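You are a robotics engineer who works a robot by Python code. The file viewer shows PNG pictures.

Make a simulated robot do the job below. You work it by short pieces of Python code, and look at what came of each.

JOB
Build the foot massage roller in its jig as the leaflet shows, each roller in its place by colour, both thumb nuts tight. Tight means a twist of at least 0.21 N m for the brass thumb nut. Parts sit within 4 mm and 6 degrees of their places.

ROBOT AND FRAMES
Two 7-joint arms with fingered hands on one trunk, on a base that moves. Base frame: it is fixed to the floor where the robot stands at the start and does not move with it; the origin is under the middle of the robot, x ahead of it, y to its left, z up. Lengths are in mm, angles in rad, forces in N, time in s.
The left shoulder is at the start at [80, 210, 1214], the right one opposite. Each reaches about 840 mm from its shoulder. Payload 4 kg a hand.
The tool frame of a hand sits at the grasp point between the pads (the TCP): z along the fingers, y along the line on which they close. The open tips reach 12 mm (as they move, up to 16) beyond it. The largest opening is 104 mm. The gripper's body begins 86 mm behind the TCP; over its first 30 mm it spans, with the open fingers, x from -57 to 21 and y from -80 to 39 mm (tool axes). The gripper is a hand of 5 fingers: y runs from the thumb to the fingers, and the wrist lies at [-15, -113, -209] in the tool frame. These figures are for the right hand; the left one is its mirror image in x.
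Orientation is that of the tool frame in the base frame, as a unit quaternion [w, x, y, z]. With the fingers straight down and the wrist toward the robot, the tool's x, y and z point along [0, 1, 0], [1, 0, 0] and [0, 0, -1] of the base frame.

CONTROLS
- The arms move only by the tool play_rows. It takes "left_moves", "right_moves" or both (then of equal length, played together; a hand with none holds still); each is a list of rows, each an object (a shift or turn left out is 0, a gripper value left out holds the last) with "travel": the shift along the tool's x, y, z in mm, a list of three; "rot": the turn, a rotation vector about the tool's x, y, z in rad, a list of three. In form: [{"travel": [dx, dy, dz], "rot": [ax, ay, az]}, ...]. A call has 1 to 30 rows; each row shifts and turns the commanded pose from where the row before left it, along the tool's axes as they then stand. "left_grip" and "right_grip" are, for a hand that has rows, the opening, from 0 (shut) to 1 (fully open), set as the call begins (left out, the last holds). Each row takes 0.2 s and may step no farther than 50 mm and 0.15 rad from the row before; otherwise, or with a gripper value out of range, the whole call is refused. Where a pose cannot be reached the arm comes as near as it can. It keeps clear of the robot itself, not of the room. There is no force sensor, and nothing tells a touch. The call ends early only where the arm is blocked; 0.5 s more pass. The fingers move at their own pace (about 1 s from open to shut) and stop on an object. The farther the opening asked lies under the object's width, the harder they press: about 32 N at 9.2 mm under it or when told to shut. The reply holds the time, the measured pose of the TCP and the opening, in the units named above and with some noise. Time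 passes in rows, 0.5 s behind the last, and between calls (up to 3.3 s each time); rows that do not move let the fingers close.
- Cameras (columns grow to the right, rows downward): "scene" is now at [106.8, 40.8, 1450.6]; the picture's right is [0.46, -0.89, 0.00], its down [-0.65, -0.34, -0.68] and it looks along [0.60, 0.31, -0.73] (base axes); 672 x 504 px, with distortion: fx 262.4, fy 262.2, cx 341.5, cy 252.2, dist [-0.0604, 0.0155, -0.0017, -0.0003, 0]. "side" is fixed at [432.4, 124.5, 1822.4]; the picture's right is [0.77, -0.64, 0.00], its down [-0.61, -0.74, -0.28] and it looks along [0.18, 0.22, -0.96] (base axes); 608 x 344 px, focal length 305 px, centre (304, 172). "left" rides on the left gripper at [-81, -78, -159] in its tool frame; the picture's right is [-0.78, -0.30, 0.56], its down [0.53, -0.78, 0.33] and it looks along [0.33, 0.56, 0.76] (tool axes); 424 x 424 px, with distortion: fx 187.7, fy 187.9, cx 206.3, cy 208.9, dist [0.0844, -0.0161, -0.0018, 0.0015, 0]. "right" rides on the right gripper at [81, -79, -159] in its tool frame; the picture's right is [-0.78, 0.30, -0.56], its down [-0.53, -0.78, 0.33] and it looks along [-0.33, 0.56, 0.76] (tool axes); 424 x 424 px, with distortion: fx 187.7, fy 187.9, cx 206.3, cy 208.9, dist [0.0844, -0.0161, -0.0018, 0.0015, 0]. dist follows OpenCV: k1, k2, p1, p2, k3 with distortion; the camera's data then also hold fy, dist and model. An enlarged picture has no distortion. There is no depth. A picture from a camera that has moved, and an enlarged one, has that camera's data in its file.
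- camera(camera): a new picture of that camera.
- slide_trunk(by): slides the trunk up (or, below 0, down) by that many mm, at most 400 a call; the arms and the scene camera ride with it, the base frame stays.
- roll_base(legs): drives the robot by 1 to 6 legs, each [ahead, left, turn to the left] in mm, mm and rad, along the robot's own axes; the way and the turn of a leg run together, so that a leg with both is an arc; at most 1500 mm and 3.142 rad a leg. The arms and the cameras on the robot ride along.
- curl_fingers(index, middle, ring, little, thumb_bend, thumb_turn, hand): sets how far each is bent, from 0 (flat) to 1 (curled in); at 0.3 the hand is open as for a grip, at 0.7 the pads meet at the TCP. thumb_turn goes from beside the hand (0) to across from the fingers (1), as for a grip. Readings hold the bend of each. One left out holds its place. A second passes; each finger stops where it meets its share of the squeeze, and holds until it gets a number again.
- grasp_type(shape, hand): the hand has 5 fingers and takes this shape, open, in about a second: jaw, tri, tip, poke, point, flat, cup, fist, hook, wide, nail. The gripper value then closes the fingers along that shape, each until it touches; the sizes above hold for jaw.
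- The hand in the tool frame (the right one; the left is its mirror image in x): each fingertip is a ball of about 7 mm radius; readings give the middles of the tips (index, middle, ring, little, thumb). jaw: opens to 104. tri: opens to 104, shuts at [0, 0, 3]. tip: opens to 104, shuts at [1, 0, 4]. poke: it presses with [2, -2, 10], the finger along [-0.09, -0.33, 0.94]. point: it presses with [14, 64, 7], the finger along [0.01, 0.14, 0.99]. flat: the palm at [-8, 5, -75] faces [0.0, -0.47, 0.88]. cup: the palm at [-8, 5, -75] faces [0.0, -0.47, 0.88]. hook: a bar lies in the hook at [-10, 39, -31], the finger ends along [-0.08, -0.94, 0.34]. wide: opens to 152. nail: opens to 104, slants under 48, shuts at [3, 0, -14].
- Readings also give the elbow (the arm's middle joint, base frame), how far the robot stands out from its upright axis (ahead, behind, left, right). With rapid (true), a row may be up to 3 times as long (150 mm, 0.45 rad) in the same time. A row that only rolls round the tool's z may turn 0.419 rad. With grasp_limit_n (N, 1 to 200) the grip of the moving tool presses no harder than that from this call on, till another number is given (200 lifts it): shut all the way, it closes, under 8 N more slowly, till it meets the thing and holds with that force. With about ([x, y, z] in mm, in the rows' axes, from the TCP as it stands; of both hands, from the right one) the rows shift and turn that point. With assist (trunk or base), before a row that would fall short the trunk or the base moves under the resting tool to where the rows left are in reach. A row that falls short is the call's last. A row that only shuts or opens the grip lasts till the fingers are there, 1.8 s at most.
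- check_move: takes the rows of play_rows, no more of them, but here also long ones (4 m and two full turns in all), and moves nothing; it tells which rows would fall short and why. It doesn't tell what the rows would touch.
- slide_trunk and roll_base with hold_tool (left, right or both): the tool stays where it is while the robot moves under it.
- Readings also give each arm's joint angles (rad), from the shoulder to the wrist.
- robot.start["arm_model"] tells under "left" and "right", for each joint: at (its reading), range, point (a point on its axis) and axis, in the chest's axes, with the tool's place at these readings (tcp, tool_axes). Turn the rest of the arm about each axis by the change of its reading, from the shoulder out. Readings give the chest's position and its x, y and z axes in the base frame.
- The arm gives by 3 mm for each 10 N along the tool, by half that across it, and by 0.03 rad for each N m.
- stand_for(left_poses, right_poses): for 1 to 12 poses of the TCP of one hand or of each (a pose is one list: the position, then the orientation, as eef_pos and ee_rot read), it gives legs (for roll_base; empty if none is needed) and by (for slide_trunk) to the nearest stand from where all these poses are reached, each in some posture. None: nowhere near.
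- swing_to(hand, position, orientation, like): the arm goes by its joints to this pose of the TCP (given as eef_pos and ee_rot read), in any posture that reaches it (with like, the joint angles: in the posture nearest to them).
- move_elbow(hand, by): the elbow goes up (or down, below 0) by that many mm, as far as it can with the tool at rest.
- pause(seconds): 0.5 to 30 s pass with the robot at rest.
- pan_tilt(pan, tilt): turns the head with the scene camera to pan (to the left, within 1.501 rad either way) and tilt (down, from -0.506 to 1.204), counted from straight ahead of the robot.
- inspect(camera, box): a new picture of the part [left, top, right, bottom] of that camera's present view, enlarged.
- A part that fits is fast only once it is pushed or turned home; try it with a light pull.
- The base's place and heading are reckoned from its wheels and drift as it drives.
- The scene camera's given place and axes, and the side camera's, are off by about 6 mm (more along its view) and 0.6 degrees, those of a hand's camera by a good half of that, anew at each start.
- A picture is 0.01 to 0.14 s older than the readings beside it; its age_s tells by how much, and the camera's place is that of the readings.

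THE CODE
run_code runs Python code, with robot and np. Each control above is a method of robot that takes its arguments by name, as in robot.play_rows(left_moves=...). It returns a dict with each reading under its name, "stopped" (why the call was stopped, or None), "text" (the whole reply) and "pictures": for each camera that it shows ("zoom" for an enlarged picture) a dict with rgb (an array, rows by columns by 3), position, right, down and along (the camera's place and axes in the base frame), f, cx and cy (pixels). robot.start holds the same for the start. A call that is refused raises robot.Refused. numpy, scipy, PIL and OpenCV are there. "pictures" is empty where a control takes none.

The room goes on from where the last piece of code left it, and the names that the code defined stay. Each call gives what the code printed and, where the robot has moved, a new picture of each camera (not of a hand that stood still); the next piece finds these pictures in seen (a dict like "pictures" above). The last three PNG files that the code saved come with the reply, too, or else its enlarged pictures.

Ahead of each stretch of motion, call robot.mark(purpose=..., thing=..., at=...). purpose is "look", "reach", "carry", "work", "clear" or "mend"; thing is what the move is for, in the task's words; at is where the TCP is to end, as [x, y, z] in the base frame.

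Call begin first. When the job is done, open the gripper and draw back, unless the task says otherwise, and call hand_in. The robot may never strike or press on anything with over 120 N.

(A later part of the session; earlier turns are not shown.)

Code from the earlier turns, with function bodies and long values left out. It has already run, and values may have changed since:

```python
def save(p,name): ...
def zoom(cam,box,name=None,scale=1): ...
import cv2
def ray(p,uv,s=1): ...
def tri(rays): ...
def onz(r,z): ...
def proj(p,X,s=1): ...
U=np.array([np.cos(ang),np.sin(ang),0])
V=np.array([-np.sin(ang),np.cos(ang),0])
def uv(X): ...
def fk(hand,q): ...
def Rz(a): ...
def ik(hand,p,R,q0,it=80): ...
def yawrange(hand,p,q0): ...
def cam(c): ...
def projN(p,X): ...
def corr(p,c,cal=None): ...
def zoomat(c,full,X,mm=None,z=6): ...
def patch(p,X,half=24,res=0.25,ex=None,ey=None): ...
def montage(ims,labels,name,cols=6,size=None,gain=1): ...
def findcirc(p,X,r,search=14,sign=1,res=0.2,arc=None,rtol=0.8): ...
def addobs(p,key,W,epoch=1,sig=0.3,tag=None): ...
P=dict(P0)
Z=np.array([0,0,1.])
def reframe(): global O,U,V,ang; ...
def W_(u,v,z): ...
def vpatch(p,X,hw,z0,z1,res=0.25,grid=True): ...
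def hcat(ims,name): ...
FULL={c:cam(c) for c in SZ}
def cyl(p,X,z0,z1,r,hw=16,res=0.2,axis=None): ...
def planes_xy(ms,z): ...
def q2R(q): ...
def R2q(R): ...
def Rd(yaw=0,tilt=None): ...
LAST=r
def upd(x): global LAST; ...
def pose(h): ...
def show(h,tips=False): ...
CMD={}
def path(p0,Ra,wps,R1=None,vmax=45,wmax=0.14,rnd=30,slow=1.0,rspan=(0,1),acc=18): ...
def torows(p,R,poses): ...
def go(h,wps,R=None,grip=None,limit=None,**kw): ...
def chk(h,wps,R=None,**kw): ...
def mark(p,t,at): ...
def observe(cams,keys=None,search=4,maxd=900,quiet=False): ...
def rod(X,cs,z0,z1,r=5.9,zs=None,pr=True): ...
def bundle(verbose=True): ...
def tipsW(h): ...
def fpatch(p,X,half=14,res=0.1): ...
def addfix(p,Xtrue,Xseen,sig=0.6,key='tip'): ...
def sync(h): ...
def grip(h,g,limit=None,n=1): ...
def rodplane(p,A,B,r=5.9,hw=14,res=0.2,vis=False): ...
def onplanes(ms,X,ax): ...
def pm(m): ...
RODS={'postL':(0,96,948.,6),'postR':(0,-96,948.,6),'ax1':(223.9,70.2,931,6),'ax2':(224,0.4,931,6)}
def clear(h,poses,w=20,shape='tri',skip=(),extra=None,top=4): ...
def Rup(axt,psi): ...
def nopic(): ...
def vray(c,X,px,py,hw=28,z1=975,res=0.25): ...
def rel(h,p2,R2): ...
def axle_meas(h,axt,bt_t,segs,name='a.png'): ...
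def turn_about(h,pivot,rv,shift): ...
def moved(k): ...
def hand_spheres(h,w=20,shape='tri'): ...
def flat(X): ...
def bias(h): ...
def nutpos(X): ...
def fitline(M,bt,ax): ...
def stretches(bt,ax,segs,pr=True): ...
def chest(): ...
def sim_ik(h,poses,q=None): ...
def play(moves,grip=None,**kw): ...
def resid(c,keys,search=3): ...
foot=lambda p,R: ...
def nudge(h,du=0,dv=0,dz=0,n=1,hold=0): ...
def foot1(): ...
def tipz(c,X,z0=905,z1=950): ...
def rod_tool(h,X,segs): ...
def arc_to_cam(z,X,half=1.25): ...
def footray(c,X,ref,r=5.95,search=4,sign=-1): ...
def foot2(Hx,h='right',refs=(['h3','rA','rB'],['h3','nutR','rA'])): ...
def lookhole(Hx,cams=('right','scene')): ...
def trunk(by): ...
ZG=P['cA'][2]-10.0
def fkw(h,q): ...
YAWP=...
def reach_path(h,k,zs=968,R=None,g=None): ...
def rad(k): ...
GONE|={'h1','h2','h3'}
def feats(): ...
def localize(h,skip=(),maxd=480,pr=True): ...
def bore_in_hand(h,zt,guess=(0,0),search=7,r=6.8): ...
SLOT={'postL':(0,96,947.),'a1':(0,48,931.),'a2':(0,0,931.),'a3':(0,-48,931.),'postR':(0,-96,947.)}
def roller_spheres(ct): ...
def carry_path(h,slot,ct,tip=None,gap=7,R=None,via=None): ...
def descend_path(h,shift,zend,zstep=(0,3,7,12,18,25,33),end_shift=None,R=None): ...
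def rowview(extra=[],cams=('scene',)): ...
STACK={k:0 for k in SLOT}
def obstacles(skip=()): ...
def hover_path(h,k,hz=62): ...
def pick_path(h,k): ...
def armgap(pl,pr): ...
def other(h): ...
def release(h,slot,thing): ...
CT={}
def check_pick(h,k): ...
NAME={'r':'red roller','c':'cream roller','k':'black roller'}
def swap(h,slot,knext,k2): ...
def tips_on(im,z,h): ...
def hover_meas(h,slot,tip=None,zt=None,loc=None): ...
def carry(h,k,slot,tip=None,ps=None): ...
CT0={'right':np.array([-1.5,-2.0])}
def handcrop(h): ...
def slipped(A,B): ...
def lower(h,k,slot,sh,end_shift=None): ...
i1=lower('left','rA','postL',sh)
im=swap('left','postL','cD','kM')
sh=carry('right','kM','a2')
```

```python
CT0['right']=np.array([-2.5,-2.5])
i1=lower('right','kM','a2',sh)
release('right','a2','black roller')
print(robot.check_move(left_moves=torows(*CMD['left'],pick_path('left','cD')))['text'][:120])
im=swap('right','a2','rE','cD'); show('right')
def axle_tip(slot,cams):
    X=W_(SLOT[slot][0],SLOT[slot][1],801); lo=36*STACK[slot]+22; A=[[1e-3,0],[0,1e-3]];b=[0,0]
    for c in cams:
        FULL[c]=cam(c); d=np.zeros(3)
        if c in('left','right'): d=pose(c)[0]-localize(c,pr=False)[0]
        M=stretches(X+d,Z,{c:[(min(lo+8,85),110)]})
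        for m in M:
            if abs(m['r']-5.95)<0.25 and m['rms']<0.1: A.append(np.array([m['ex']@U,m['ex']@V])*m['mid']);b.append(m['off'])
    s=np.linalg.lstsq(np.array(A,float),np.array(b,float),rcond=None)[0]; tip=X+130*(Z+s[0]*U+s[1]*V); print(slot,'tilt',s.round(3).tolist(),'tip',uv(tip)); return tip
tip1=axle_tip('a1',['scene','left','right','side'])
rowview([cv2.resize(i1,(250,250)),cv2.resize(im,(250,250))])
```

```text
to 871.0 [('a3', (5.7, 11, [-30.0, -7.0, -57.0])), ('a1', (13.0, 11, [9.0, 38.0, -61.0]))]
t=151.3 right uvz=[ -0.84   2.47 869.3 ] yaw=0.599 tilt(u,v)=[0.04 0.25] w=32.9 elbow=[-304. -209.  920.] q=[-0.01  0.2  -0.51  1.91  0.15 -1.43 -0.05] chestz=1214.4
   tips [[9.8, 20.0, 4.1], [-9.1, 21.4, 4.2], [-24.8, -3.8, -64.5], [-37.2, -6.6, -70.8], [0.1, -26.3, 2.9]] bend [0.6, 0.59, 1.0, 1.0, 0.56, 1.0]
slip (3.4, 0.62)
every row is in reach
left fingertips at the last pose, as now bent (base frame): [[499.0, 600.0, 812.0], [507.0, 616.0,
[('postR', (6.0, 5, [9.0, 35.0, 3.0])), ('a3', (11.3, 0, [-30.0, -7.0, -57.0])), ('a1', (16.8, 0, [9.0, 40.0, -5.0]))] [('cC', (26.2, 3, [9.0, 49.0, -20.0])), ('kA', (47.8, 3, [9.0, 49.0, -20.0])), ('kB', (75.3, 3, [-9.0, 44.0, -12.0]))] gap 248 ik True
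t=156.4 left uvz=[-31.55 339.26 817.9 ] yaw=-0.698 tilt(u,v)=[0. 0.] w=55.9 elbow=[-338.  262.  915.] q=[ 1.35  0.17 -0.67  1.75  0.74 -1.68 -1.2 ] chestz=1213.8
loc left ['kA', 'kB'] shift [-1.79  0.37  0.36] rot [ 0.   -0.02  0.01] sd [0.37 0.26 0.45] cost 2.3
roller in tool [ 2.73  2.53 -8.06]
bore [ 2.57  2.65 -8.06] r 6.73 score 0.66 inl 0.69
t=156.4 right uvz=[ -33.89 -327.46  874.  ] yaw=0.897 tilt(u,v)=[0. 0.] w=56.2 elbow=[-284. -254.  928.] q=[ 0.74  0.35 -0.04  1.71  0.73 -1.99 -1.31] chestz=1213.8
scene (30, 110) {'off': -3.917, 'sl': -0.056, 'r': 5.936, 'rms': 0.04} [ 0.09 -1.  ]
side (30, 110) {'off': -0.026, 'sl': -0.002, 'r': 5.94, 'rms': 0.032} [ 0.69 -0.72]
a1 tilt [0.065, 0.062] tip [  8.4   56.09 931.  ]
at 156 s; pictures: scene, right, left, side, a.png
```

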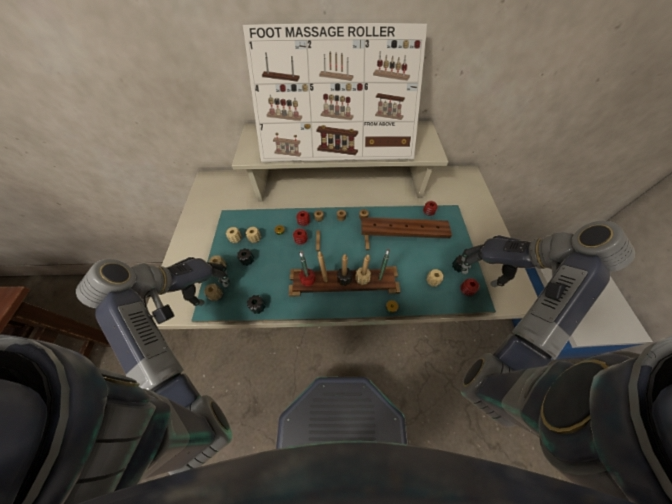

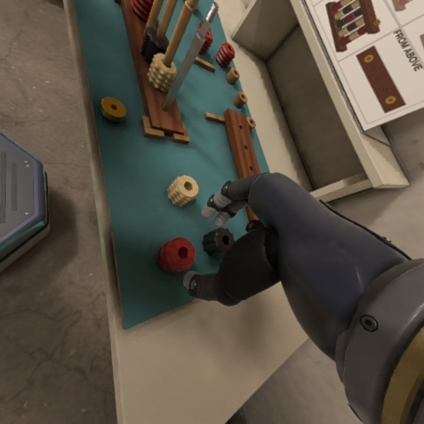

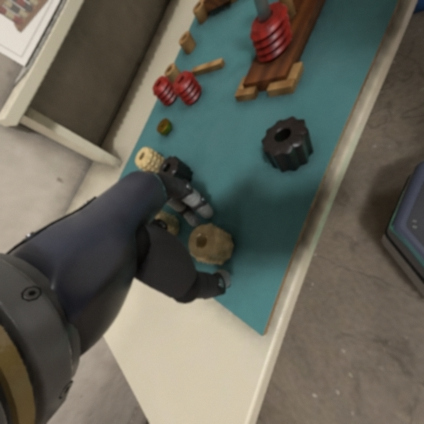

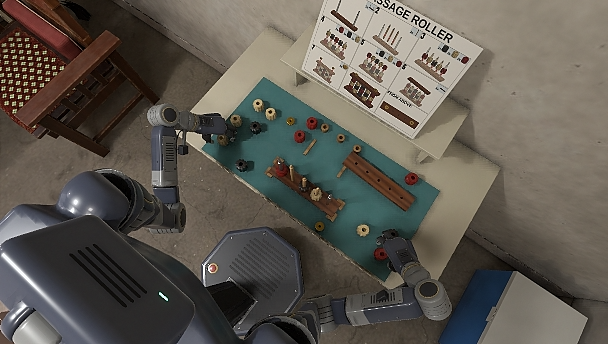

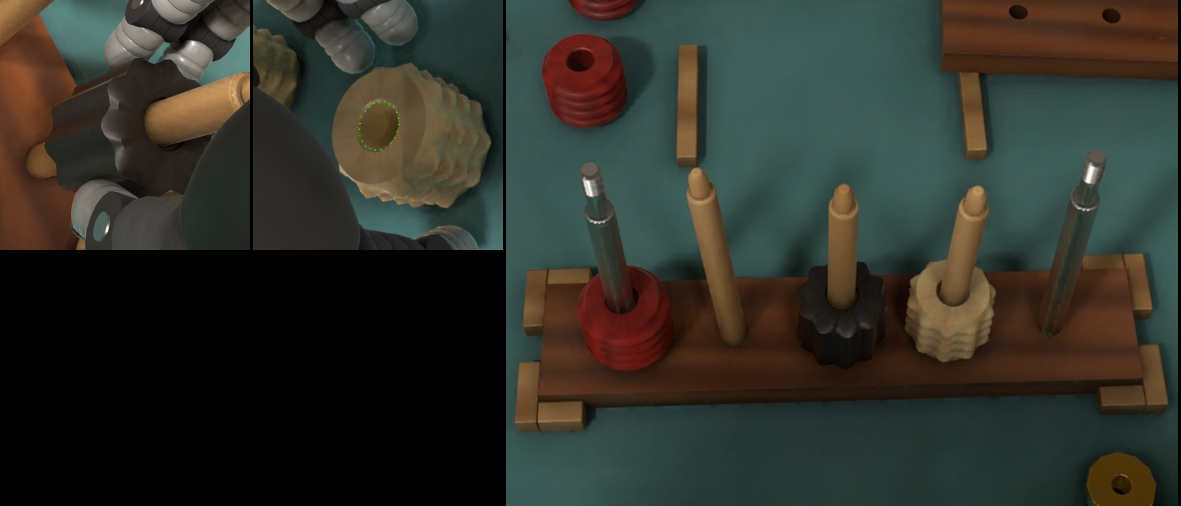

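```python
def reachable(mv):
    x=robot.check_move(**{h+'_moves':torows(*CMD[h],(v+[v[-1]]*30)[:min(30,max(len(u) for u in mv.values()))]) for h,v in mv.items()})
    ok='every row is in reach' in x['text']
    if not ok: print(x['text'][:400])
    return ok
XY0={'right':np.array([-1.0,-1.5]),'left':np.array([0.3,-1.0])}
def carry(h,k,slot,tip=None,ps=None):
    a,b=CMD[h]; d=np.r_[CT[h][:2]-XY0[h],CT[h][2]+10.5]
    if abs(d[0])<1.5: d[0]=0
    if abs(d[1])<3.5: d[1]=0
    if abs(d[2])<2: d[2]=0
    ct=np.r_[CT0[h],CT[h][2]-d[2]]; sv=CMD[h]; CMD[h]=(a+b@d,b)
    ps=carry_path(h,slot,ct,tip) if ps is None else ps
    cl=clear(h,ps,40,skip=('table',k),extra=roller_spheres(ct),top=3); gap=armgap(*([ps,[CMD['right']]] if h=='left' else [[CMD['left']],ps])); print(len(ps),cl,'gap',gap)
    CMD[h]=sv
    assert cl[0][1][0]>3.5 and gap>25 and reachable({h:ps})
    if d.any():
        play({h:[(a+b@d,b)]}); pt,Rt=localize(h,skip=(k,),pr=False); CT[h]=Rt.T@(P[k]-pt); print('recentred',CT[h])
    grip(h,0,6); show(h,True); GONE.add(k)
    mark('carry',NAME[k[0]],W_(SLOT[slot][0],SLOT[slot][1],880))
    play({h:ps}); show(h,True)
    return hover_meas(h,slot,tip)
sh=carry('left','cD','a1',tip1)
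```

```text
12 [('a1', (7.0, 11, [-8.0, -1.0, 14.0])), ('postL', (12.8, 8, [5.0, -9.0, 14.0])), ('cC', (28.5, 0, [9.0, 36.0, -12.0]))] gap 298
recentred [ -2.77  -1.05 -12.33]
t=158.5 left uvz=[-27.53 340.78 814.3 ] yaw=-0.698 tilt(u,v)=[0. 0.] w=32.3 elbow=[-337.  264.  917.] q=[ 1.34  0.18 -0.67  1.74  0.74 -1.66 -1.19] chestz=1213.8
   tips [[-8.5, 21.4, 3.4], [8.5, 21.3, 4.5], [25.6, -6.7, -56.9], [36.0, -8.0, -62.5], [0.2, -25.9, 3.6]] bend [0.58, 0.59, 0.96, 0.97, 0.56, 1.0]
t=161.3 left uvz=[  7.64  55.99 962.7 ] yaw=-0.601 tilt(u,v)=[-0.07 -0.15] w=32.8 elbow=[-198.  309.  959.] q=[ 0.47  0.59 -0.95  2.06  0.48 -1.69  0.23] chestz=1213.4
   tips [[-8.5, 21.4, 3.4], [8.9, 20.9, 2.6], [25.0, -3.8, -65.2], [36.6, -6.4, -69.8], [0.2, -25.9, 3.6]] bend [0.58, 0.6, 1.0, 1.0, 0.56, 1.0]
loc left ['r1', 'r2', 'r3', 'cB', 'kA', 'cR', 'cC', 'HB3'] shift [-1.24  1.04  1.29] rot [-0.03 -0.01  0.1 ] sd [0.21 0.37 0.18] cost 3.5
bore [ -3.28   1.48 -12.33] r 6.78 score 0.89 inl 0.89
bottom [  5.75  53.41 940.33] shift 2.65 2.68
at 161 s; pictures: scene, left, side, a.png
```

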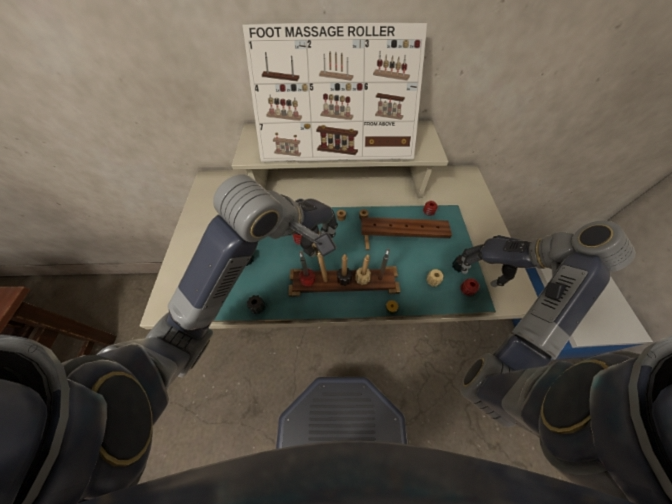

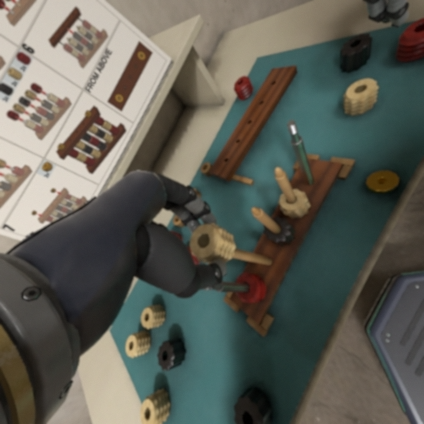

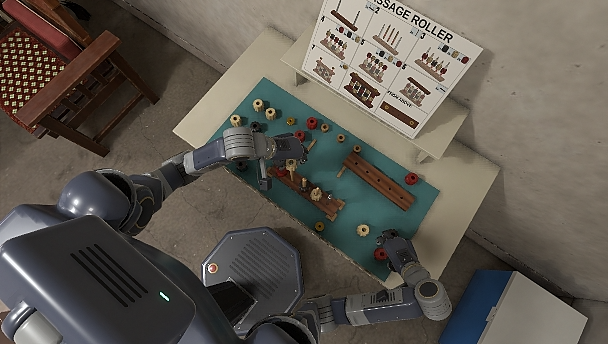

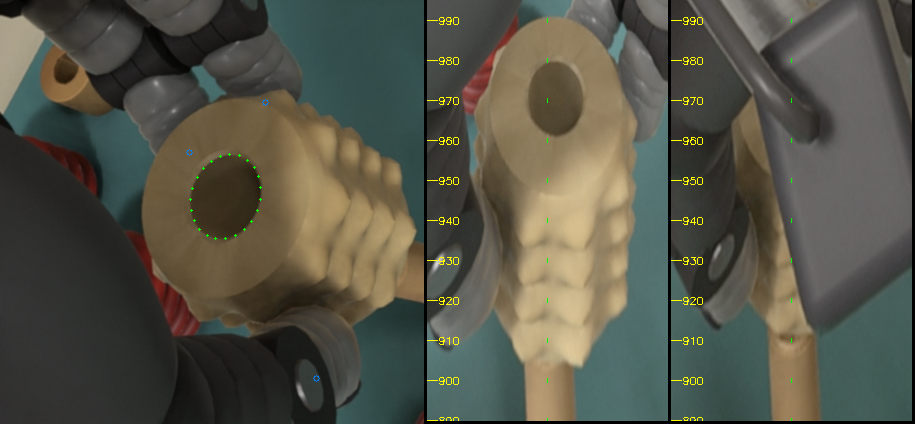

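```python
def lower(h,k,slot,sh,end_shift=None,dyaw=0,zmin=None):
    n=STACK[slot]; zrest=807+36*(n+1)+CT[h][2]+0.8; zend=max(zrest,SLOT[slot][2]-60) if zmin is None else max(zrest,zmin)
    A=handcrop(h); ps=descend_path(h,sh,zend+bias(h)[2]*0.5,end_shift=end_shift)
    while True:
        cl=clear(h,ps,40,skip=('table',slot,'st_'+slot),top=2)
        if cl[0][1][0]>2.5 or zend>SLOT[slot][2]-25: break
        zend+=5; ps=descend_path(h,sh,zend+bias(h)[2]*0.5,end_shift=end_shift)
    print('to',round(zend,1),cl); assert cl[0][1][0]>1.5
    mark('work',NAME[k[0]]+' onto its axle',ps[-1][0]); play({h:ps}); show(h,True)
    B=handcrop(h); s=slipped(A,B); print('slip',s)
    if s[0]>5 or s[1]<0.4 or abs(bias(h)[2])>4.5:
        rowview([A[0]['rgb'],B[0]['rgb']]); raise RuntimeError('look first')
    return B[0]['rgb']
def swap(h,slot,knext,k2):
    g=other(h); mv={h:hover_path(h,knext) if isinstance(knext,str) else knext,g:pick_path(g,k2)}
    c1=clear(h,mv[h],56,skip=('table',slot,'st_'+slot),top=2); c2=clear(g,mv[g],56,skip=('table',k2),top=2); gap=armgap(mv['left'],mv['right'])
    print(c1,c2,'gap',gap)
    assert c1[0][1][0]>1.5 and c2[0][1][0]>4 and gap>25 and reachable(mv)
    mark('reach',NAME[k2[0]],mv[g][-1][0]); play(mv); return check_pick(g,k2)
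def hover_path(h,k,hz=62):
    c0,Rc=CMD[h]; g=flat(P[k])+(ZG+hz)*Z; R=Rd(YAWP[k]); zs=974
    d=np.linalg.norm(flat(g-c0)); e=flat(g-c0)/d
    wp=[np.r_[c0[:2],zs+14],np.r_[(c0+e*min(d*0.6,110))[:2],zs+4]]+([np.r_[g[:2],zs-15]] if d<190 else [])+[g]
    L0=zs-c0[2]; Lt=L0+d+60
    return path(c0,Rc,wp,R,rspan=(L0/Lt,0.9),vmax=46,acc=18,slow=1.3,rnd=26)
RODS['a1']=(0,48,931,6)
i1=lower('left','cD','a1',sh*0.85,end_shift=flat(W_(0,48,0)-tip1))
release('left','a1','cream roller')
im=swap('left','a1','cC','rE'); show('left')
tip1=axle_tip('a1',['scene','side'])
rowview([cv2.resize(i1,(250,250)),cv2.resize(im,(250,250))])
```

```text
to 871.0 [('postL', (5.2, 9, [30.0, -7.0, -57.0])), ('a2', (18.7, 11, [-9.0, 38.0, -61.0]))]
t=164.0 left uvz=[  2.91  47.1  872.4 ] yaw=-0.601 tilt(u,v)=[-0.07 -0.15] w=31.5 elbow=[-288.  276.  923.] q=[ 0.63  0.26 -1.1   1.97  0.25 -1.42  0.01] chestz=1213.4
   tips [[-8.5, 21.4, 3.4], [9.1, 21.0, 4.4], [24.2, -4.5, -65.9], [36.6, -6.4, -69.8], [0.2, -25.9, 3.6]] bend [0.58, 0.59, 1.0, 1.0, 0.56, 1.0]
slip (3.9, 0.85)
[('postL', (5.2, 0, [30.0, -7.0, -57.0])), ('a2', (21.7, 0, [-9.0, 35.0, 3.0]))] [('kR', (16.9, 3, [-9.0, 44.0, -12.0])), ('cR', (17.3, 3, [9.0, 49.0, -20.0]))] gap 285
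t=168.9 right uvz=[ -34.46 -328.03  812.8 ] yaw=0.897 tilt(u,v)=[0. 0.] w=56.2 elbow=[-303. -237.  918.] q=[ 0.75  0.26 -0.04  1.6   0.69 -1.84 -1.44] chestz=1212.9
loc right ['nutR', 'cR'] shift [ 0.68 -0.79 -0.33] rot [-0.04 -0.03  0.01] sd [0.41 0.42 0.49] cost 1.0
roller in tool [  0.49  -1.41 -13.83]
bore [  0.6   -1.52 -13.83] r 6.77 score 0.9 inl 0.89
t=168.9 left uvz=[ 57.18 348.55 879.  ] yaw=-0.503 tilt(u,v)=[-0.09  0.21] w=55.4 elbow=[-288.  341.  938.] q=[ 1.13  0.48 -0.7   1.67  0.79 -1.55 -0.71] chestz=1212.9
scene (66, 110) {'off': 1.468, 'sl': 0.015, 'r': 5.953, 'rms': 0.014} [ 0.09 -1.  ]
side (66, 110) {'off': 1.119, 'sl': 0.017, 'r': 6.038, 'rms': 0.058} [ 0.69 -0.72]
a1 tilt [0.001, -0.017] tip [  0.12  45.83 931.  ]
at 169 s; pictures: scene, right, left, side, a.png
```

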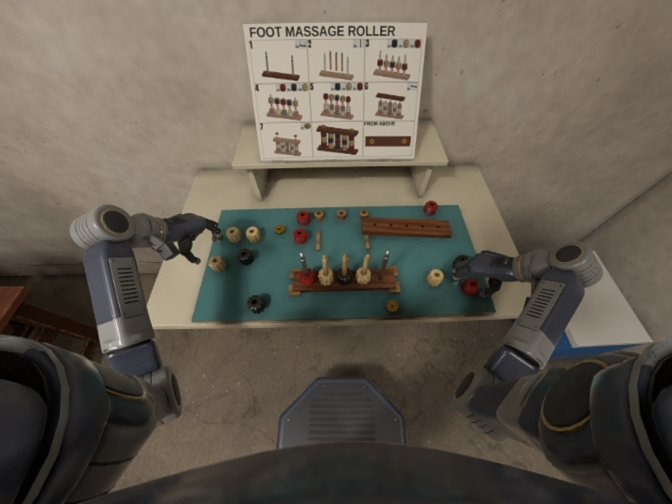

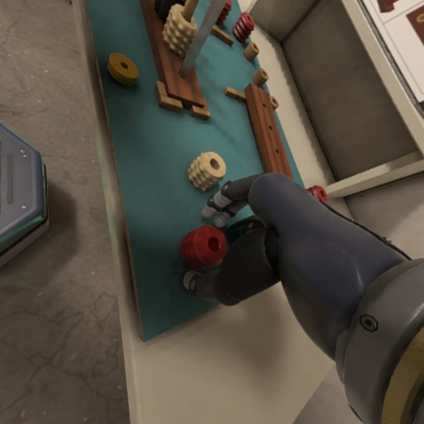

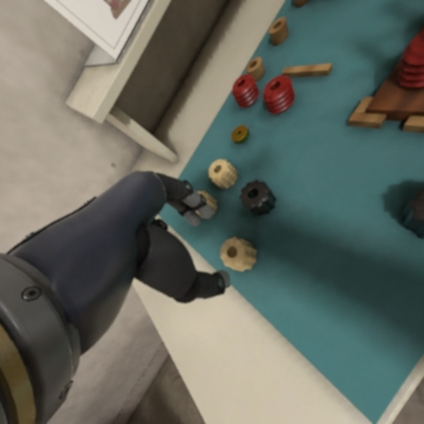

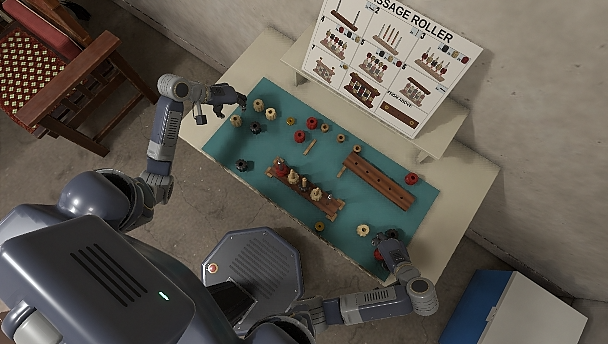

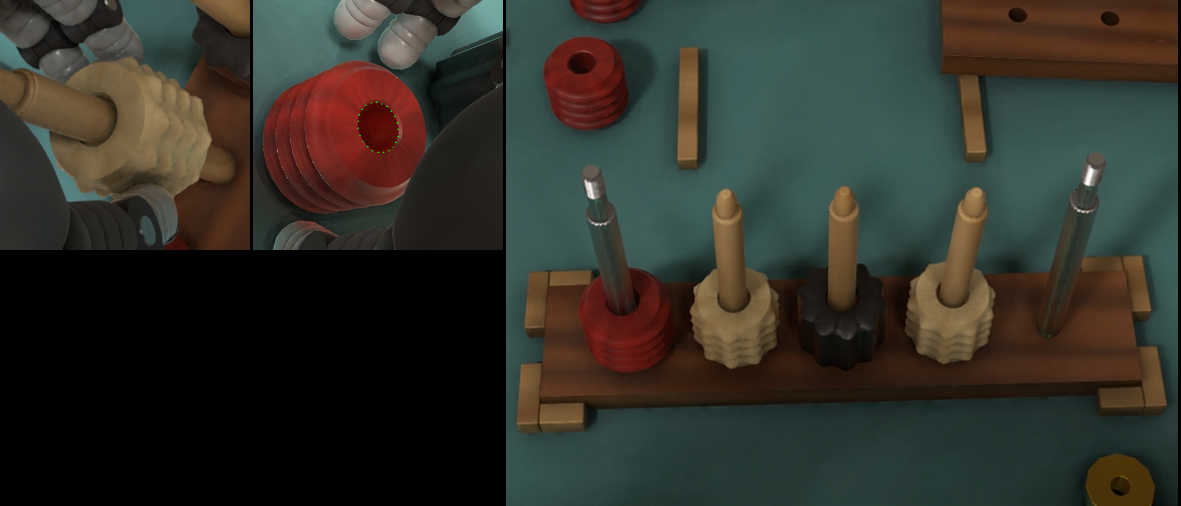

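```python
LASTB={}
_bih=bore_in_hand
def hover_meas(h,slot,tip=None,zt=None):
    zt=CT[h][2] if zt is None else zt
    pt,Rt=localize(h); p,R=pose(h); X=p+R@np.array([*CT0[h],zt]); z=zoomat(h,FULL[h],X,mm=24)
    f=findcirc(z,X,6.8,7,res=0.125); ok=f is not None and f['score']>0.6 and f['inl']>0.55 and abs(f['r']-6.75)<0.35
    im=z['rgb'].copy()
    if f is not None:
        o=z['position']; ot=R.T@(o-p); dt=R.T@(f['W']-o); c=ot+dt*(zt-ot[2])/dt[2]
        for t in np.linspace(0,6.28,24): cv2.circle(im,tuple(projN(z,f['W']+f['r']*(U*np.cos(t)+V*np.sin(t))).round().astype(int).tolist()),1,(0,255,0),-1)
        tip=W_(*SLOT[slot]) if tip is None else tip
        bw=pt+Rt@(c+[0,0,36]); sh=flat(tip-bw); print('bore',c,round(f['r'],2),round(f['score'],2),round(f['inl'],2),'bottom',uv(bw),'shift',round(sh@U,2),round(sh@V,2))
        z2=zoomat(h,FULL[h],tip+10*Z,mm=55); LASTB['im']=[im,vpatch(z2,tip+p-pt,30,tip[2]-41,tip[2]+64)[0]]
    else: LASTB['im']=[im]; sh=np.zeros(3)
    hcat(LASTB['im'],'a.png'); LASTB['sh']=sh
    if not ok or np.linalg.norm(sh)>6.5: raise RuntimeError('look first')
    return sh
def carry(h,k,slot,tip=None,ps=None):
    a,b=CMD[h]; d=np.r_[CT[h][:2]-XY0[h],CT[h][2]+10.5]
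    d*=np.abs(d)>[3.2,5,4.5]; d*=0.55
    ct=np.r_[CT0[h],CT[h][2]-d[2]]; sv=CMD[h]; CMD[h]=(a+b@d,b)
    ps=carry_path(h,slot,ct,tip) if ps is None else ps
    cl=clear(h,ps,40,skip=('table',k),extra=roller_spheres(ct),top=2); gap=armgap(*([ps,[CMD['right']]] if h=='left' else [[CMD['left']],ps])); print(len(ps),cl,'gap',gap)
    CMD[h]=sv
    assert cl[0][1][0]>3.5 and gap>25 and reachable({h:ps})
    if d.any():
        play({h:[(a+b@d*0.5,b),(a+b@d,b)]}); pt,Rt=localize(h,skip=(k,),pr=False); CT[h]=Rt.T@(P[k]-pt); print('recentred',CT[h])
    grip(h,0,6); print('w',LAST[h+'_grip_width']); GONE.add(k)
    assert 28<LAST[h+'_grip_width']<40
    mark('carry',NAME[k[0]],W_(SLOT[slot][0],SLOT[slot][1],880))
    play({h:ps}); show(h)
    return hover_meas(h,slot,tip)
def small(im,s=250): return cv2.resize(im,(int(im.shape[1]*s/im.shape[0]),s),interpolation=cv2.INTER_AREA)
def finish(ims):
    FULL['scene']=cam('scene'); z=zoomat('scene',FULL['scene'],W_(0,0,880),mm=105)['rgb']; ims=[small(i) for i in ims]
    rows=[np.hstack(ims[:2]),np.hstack(ims[2:])] if len(ims)>2 else [np.hstack(ims)]; w=max(r_.shape[1] for r_ in rows)
    hcat([np.vstack([np.pad(r_,((0,0),(0,w-r_.shape[1]),(0,0))) for r_ in rows]),z],'a.png')
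def cycle(h,k,slot,knext,k2,tip=None):
    sh=carry(h,k,slot,tip); es=None if tip is None else flat(W_(*SLOT[slot])-tip)
    i1=lower(h,k,slot,sh*0.8,end_shift=es); release(h,slot,NAME[k[0]])
    im=swap(h,slot,knext,k2); finish(LASTB['im']+[i1,im])
cycle('right','rE','postR','kR','cC')
```

```text
11 [('postR', (6.3, 10, [6.0, -2.0, 11.0])), ('kR', (20.9, 0, [-9.0, 32.0, -5.0]))] gap 345
w 35.2
t=173.9 right uvz=[  1.26 -91.18 973.6 ] yaw=0.603 tilt(u,v)=[-0.16 -0.03] w=33.1 elbow=[-243. -220.  932.] q=[ 0.17  0.42 -0.35  2.1   0.42 -1.86 -0.18] chestz=1213.2
loc right ['nutR', 'r5', 'rB', 'rC', 'kR', 'cR', 'HB2'] shift [-0.01  0.39  0.21] rot [ 0.03  0.04 -0.  ] sd [0.24 0.27 0.26] cost 0.6
bore [ -1.16  -2.18 -13.83] 6.77 0.92 0.78 bottom [  0.03 -92.98 951.65] shift -0.03 -3.02
to 887.0 [('a3', (17.1, 7, [9.0, 27.0, 3.0])), ('st_a3', (36.4, 11, [9.0, 27.0, 3.0]))]
t=176.8 right uvz=[ -0.07 -94.24 885.4 ] yaw=0.603 tilt(u,v)=[0.07 0.09] w=22.9 elbow=[-324. -209.  915.] q=[ 0.22  0.14 -0.36  2.02  0.33 -1.55 -0.38] chestz=1213.2
   tips [[8.1, 13.8, 2.8], [-8.7, 15.4, 3.1], [-24.9, -3.6, -67.0], [-36.6, -6.4, -70.9], [0.9, -16.6, 0.9]] bend [0.66, 0.65, 1.0, 1.0, 0.6, 1.0]
slip (9.8, 0.0)
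Traceback (most recent call last):
  File "code92", line 42, in <module>
    cycle('right','rE','postR','kR','cC')
    ~~~~~^^^^^^^^^^^^^^^^^^^^^^^^^^^^^^^^
  File "code92", line 40, in cycle
    i1=lower(h,k,slot,sh*0.8,end_shift=es); release(h,slot,NAME[k[0]])
  File "code91", line 12, in lower
    rowview([A[0]['rgb'],B[0]['rgb']]); raise RuntimeError('look first')
                                        ^^^^^^^^^^^^^^^^^^^^^^^^^^^^^^^^
RuntimeError: look first
at 177 s; pictures: scene, right, side, a.png
```

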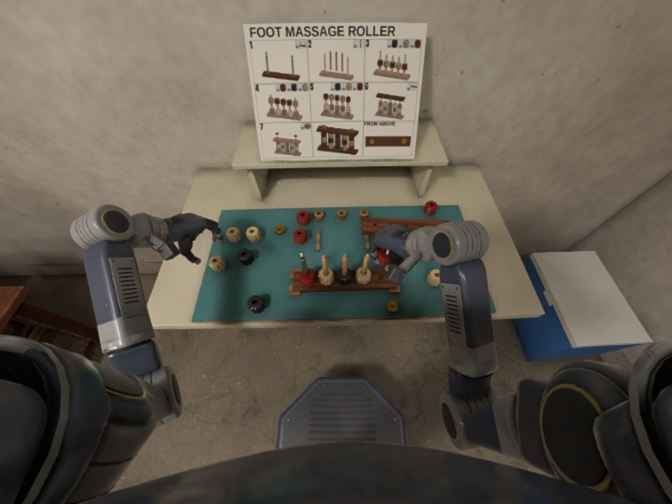

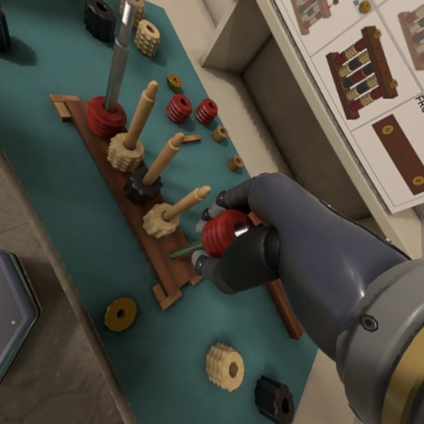

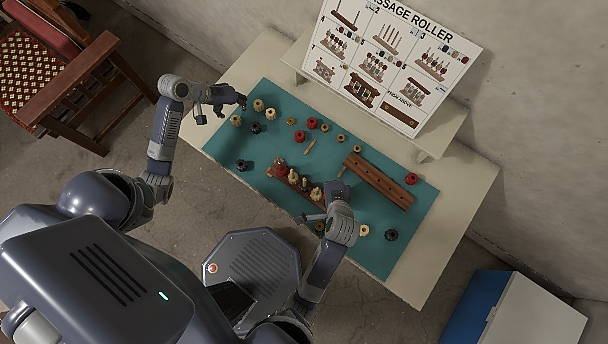

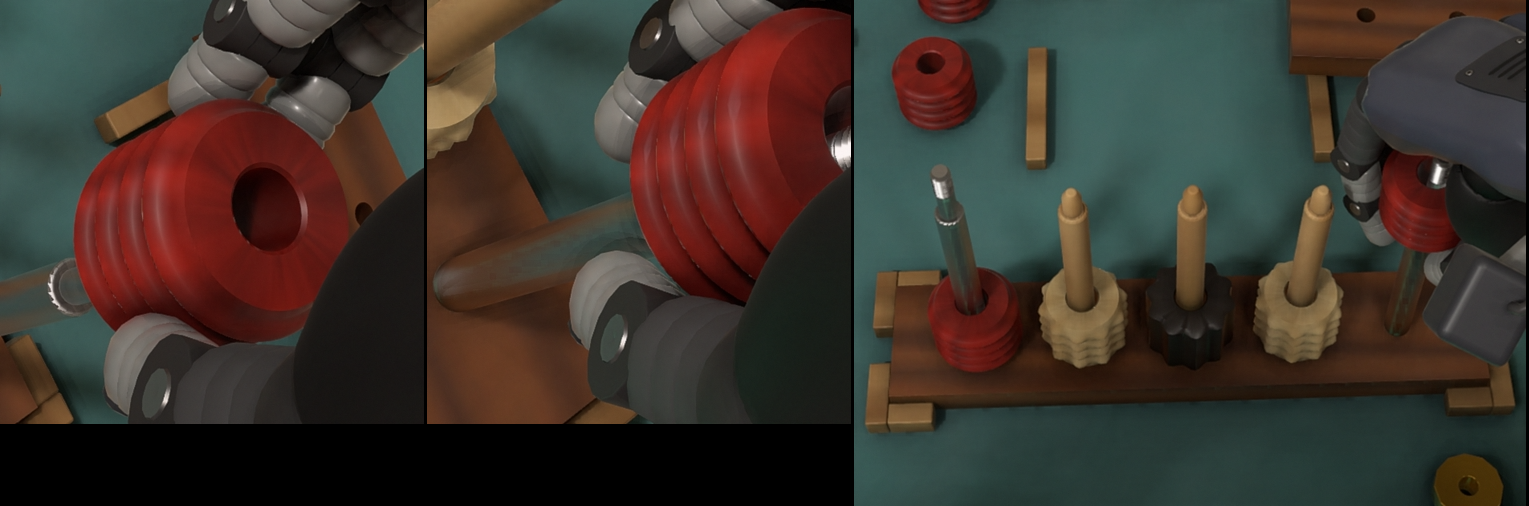

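```python
release('right','postR','red roller')
im=swap('right','postR','kR','cC'); finish([im])
```

```text
[('a3', (18.4, 0, [9.0, 35.0, 3.0])), ('kR', (42.4, 9, [0.0, -35.0, 3.0]))] [('kA', (20.5, 3, [-9.0, 44.0, -12.0])), ('cA', (23.7, 3, [9.0, 49.0, -20.0]))] gap 338
t=181.3 left uvz=[ 56.97 346.96 816.3 ] yaw=-0.503 tilt(u,v)=[-0.09  0.21] w=55.4 elbow=[-308.  317.  928.] q=[ 1.15  0.37 -0.72  1.56  0.74 -1.41 -0.85] chestz=1213.2
loc left ['nutL', 'cB', 'kA', 'rB'] shift [-0.69  0.43  0.63] rot [ 0.06 -0.02 -0.06] sd [0.51 0.2  0.52] cost 2.4
roller in tool [ 0.52 -0.42 -9.4 ]
bore [ 0.24 -0.44 -9.4 ] r 6.73 score 0.71 inl 0.78
at 181 s; pictures: scene, right, left, side, a.png
```

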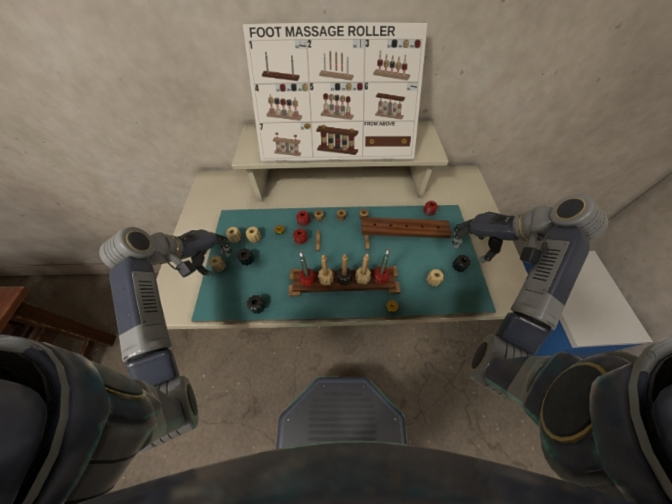

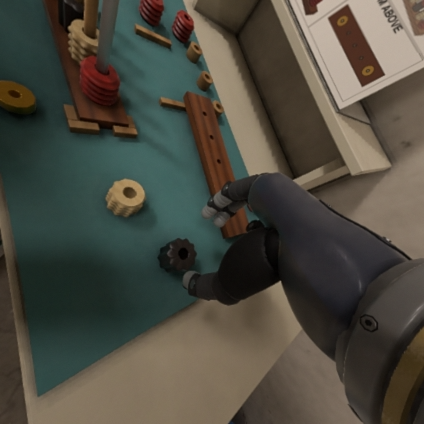

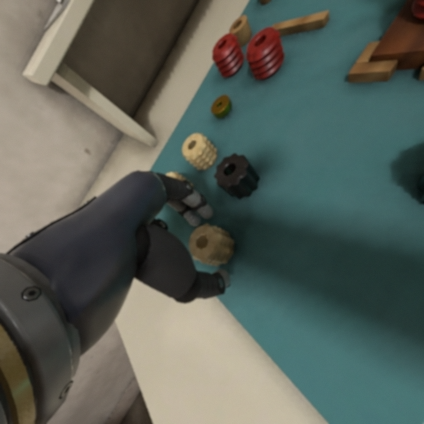

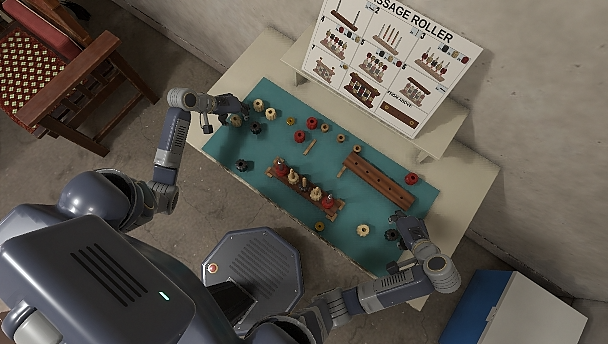

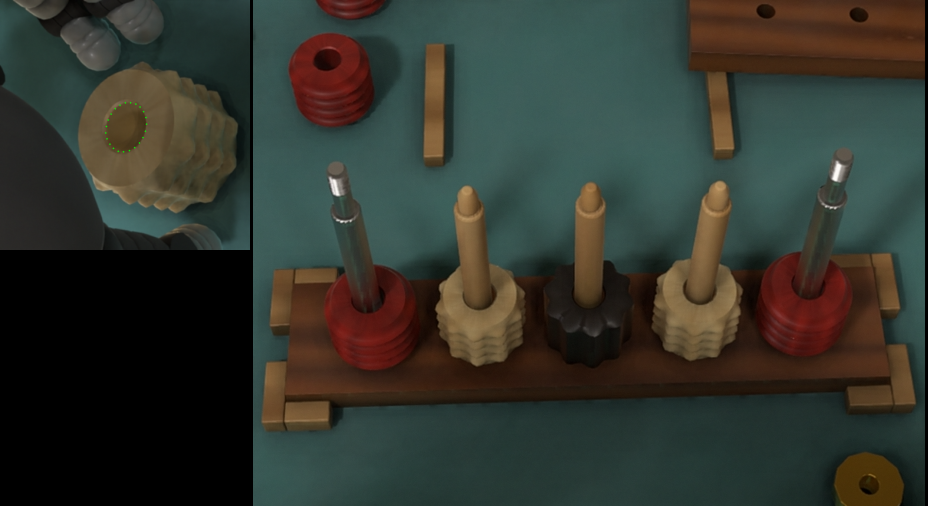

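```python
def rods_now(slots=None,pr=True):
    """tips of posts and axles from the head and side cameras"""
    out={}; dres={}
    for c in ('scene','side'):
        rs=resid(c,[k for k in ('nutR','nutL','r1','r2','HB2','rB','cR') if k not in GONE]); dres[c]=np.median([x[1] for x in rs],0) if rs else np.zeros(2)
    for slot in (slots or SLOT):
        X=W_(SLOT[slot][0],SLOT[slot][1],801); A=[];b=[]; lo=36*STACK[slot]+16
        for c in ('scene','side'):
            for m in stretches(X,Z,{c:[(min(lo+(22 if c=='side' else 10),90),108)]},pr=False):
                ex=np.array([m['ex']@U,m['ex']@V])
                if abs(m['r']-5.98)<0.25 and m['rms']<0.12: A.append(ex*(m['mid']/130 if slot[0]=='a' else 1));b.append(m['off']-ex@dres[c])
        if len(A)<2:
            if pr: print(slot,'seen by',len(A),b)
            A+=[[0.05,0],[0,0.05]];b+=[0,0]
        s=np.linalg.lstsq(np.array(A,float),np.array(b,float),rcond=None)[0]; out[slot]=W_(SLOT[slot][0]+s[0],SLOT[slot][1]+s[1],SLOT[slot][2])
    if pr: print({k:uv(v)[:2].round(1).tolist() for k,v in out.items()})
    return out
TIP=rods_now()
def cycle(h,k,slot,knext,k2):
    tip=rods_now([slot])[slot]
    assert np.linalg.norm(tip-W_(*SLOT[slot]))<(2.5 if slot[0]=='p' else 12)
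    sh=carry(h,k,slot,tip); es=flat(W_(*SLOT[slot])-tip) if slot[0]=='a' else None
    i1=lower(h,k,slot,sh*0.85,end_shift=es); release(h,slot,NAME[k[0]])
    im=swap(h,slot,knext,k2); finish(LASTB['im']+[i1,im])
cycle('left','cC','postL','kB','kR')
```

```text
{'postL': [0.5, 96.3], 'a1': [0.1, 47.9], 'a2': [0.6, 0.1], 'a3': [-0.2, -50.1], 'postR': [0.9, -95.8]}
{'postL': [0.5, 96.3]}
12 [('postL', (6.2, 11, [-8.0, -1.0, 16.0])), ('kA', (25.4, 0, [-9.0, 32.0, -5.0]))] gap 336
w 32.2
t=186.2 left uvz=[  0.25  94.46 981.6 ] yaw=-0.597 tilt(u,v)=[-0.28 -0.23] w=32.1 elbow=[-209.  318.  956.] q=[ 0.57  0.59 -0.89  2.14  0.58 -1.77  0.15] chestz=1213.6
loc left ['r1', 'cA', 'cB', 'kA', 'kB', 'rC', 'cR', 'HB2'] shift [-0.37  0.83  1.04] rot [-0.03 -0.04  0.01] sd [0.23 0.29 0.21] cost 1.6
bore [ 0.48 -1.03 -9.4 ] 6.65 0.86 0.99 bottom [ -0.83  96.14 956.04] shift 1.3 0.2
to 887.0 [('a1', (18.5, 7, [-9.0, 27.0, 3.0])), ('st_a1', (35.0, 11, [-9.0, 27.0, 3.0]))]
t=189.1 left uvz=[  1.68  94.81 886.5 ] yaw=-0.597 tilt(u,v)=[-0.28 -0.23] w=32.2 elbow=[-306.  277.  921.] q=[ 0.79  0.22 -1.07  2.04  0.34 -1.5  -0.15] chestz=1214.4
   tips [[-8.7, 21.6, 3.8], [8.7, 21.0, 2.8], [25.2, -4.6, -66.3], [38.1, -5.0, -71.5], [-0.3, -27.5, 2.3]] bend [0.6, 0.59, 1.0, 1.0, 0.55, 1.0]
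slip (1.6, 0.67)
[('a1', (20.1, 0, [-9.0, 35.0, 3.0])), ('kB', (42.4, 8, [-0.0, -35.0, 3.0]))] [('cR', (51.7, 2, [9.0, 35.0, 3.0])), ('rail', (52.3, 3, [-9.0, 49.0, -20.0]))] gap 328
t=193.0 right uvz=[  36.77 -323.51  813.4 ] yaw=0.798 tilt(u,v)=[0.07 0.36] w=56.1 elbow=[-272. -259.  928.] q=[ 0.66  0.39 -0.1   1.43  0.68 -1.66 -1.27] chestz=1214.6
loc right ['r2', 'r3', 'r4', 'cR'] shift [ 0.12 -0.25 -0.05] rot [-0.02  0.03 -0.01] sd [0.3  0.36 0.52] cost 0.3
roller in tool [ -1.39  -1.78 -12.97]
bore [ -1.14  -1.93 -12.97] r 6.77 score 0.94 inl 0.9
at 193 s; pictures: scene, right, left, side, a.png
```

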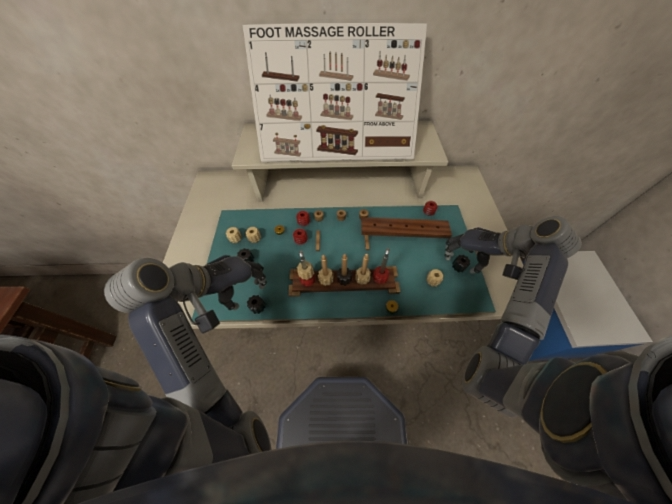

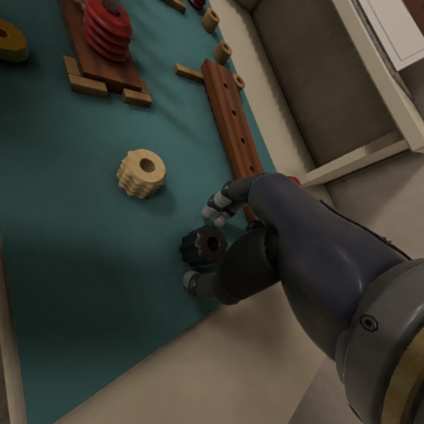

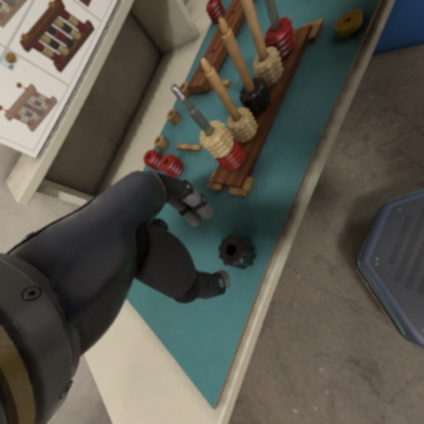

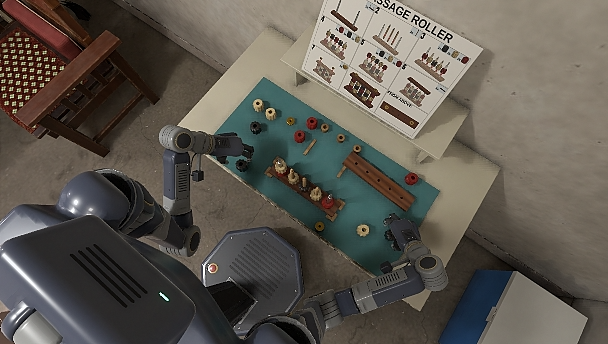

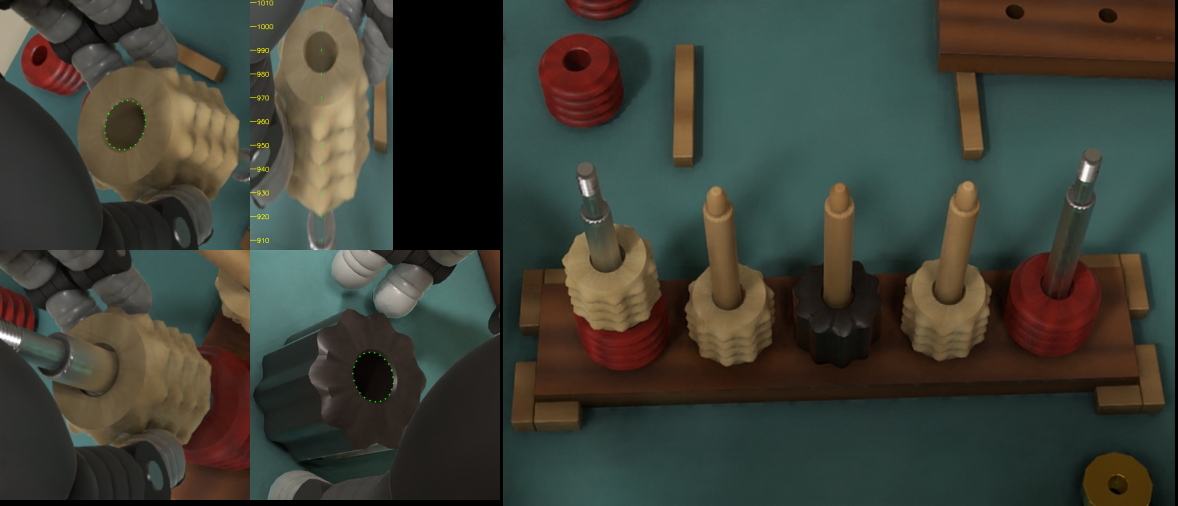

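```python
cycle('right','kR','a3','cR','kB')
```

```text
{'a3': [0.3, -49.8]}
12 [('a3', (7.1, 11, [6.0, -2.0, 12.0])), ('postR', (11.1, 7, [6.0, -2.0, 12.0]))] gap 197
w 32.5
t=197.4 right uvz=[  0.25 -44.99 959.4 ] yaw=0.603 tilt(u,v)=[-0.03  0.16] w=32.3 elbow=[-247. -211.  928.] q=[ 0.07  0.4  -0.43  2.06  0.32 -1.77 -0.07] chestz=1213.2
loc right ['nutL', 'nutR', 'r4', 'kA', 'kB', 'rB', 'rC', 'cR', 'HB1', 'HB3'] shift [ 0.89 -0.26 -0.08] rot [-0.09 -0.05 -0.03] sd [0.17 0.23 0.17] cost 2.0
bore [ -1.    -2.55 -12.97] 6.69 0.92 0.93 bottom [ -0.39 -47.49 936.29] shift 0.71 -2.31
to 871.0 [('postR', (6.2, 9, [-30.0, -7.0, -57.0])), ('a2', (15.7, 11, [9.0, 38.0, -61.0]))]
t=200.2 right uvz=[  1.   -45.29 869.4 ] yaw=0.603 tilt(u,v)=[-0.12  0.23] w=32.8 elbow=[-323. -208.  912.] q=[ 0.11  0.14 -0.44  1.96  0.23 -1.46 -0.23] chestz=1213.2
   tips [[8.7, 19.2, 3.0], [-8.5, 22.4, 4.3], [-24.3, -5.1, -64.9], [-37.0, -6.0, -71.1], [-0.3, -24.8, 2.3]] bend [0.61, 0.58, 1.0, 1.0, 0.56, 1.0]
slip (7.2, 0.7)
Traceback (most recent call last):
  File "code95", line 1, in <module>
    cycle('right','kR','a3','cR','kB')
    ~~~~~^^^^^^^^^^^^^^^^^^^^^^^^^^^^^
  File "code94", line 23, in cycle
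    i1=lower(h,k,slot,sh*0.85,end_shift=es); release(h,slot,NAME[k[0]])
  File "code91", line 12, in lower
    rowview([A[0]['rgb'],B[0]['rgb']]); raise RuntimeError('look first')
                                        ^^^^^^^^^^^^^^^^^^^^^^^^^^^^^^^^
RuntimeError: look first
at 200 s; pictures: scene, right, side, a.png
```

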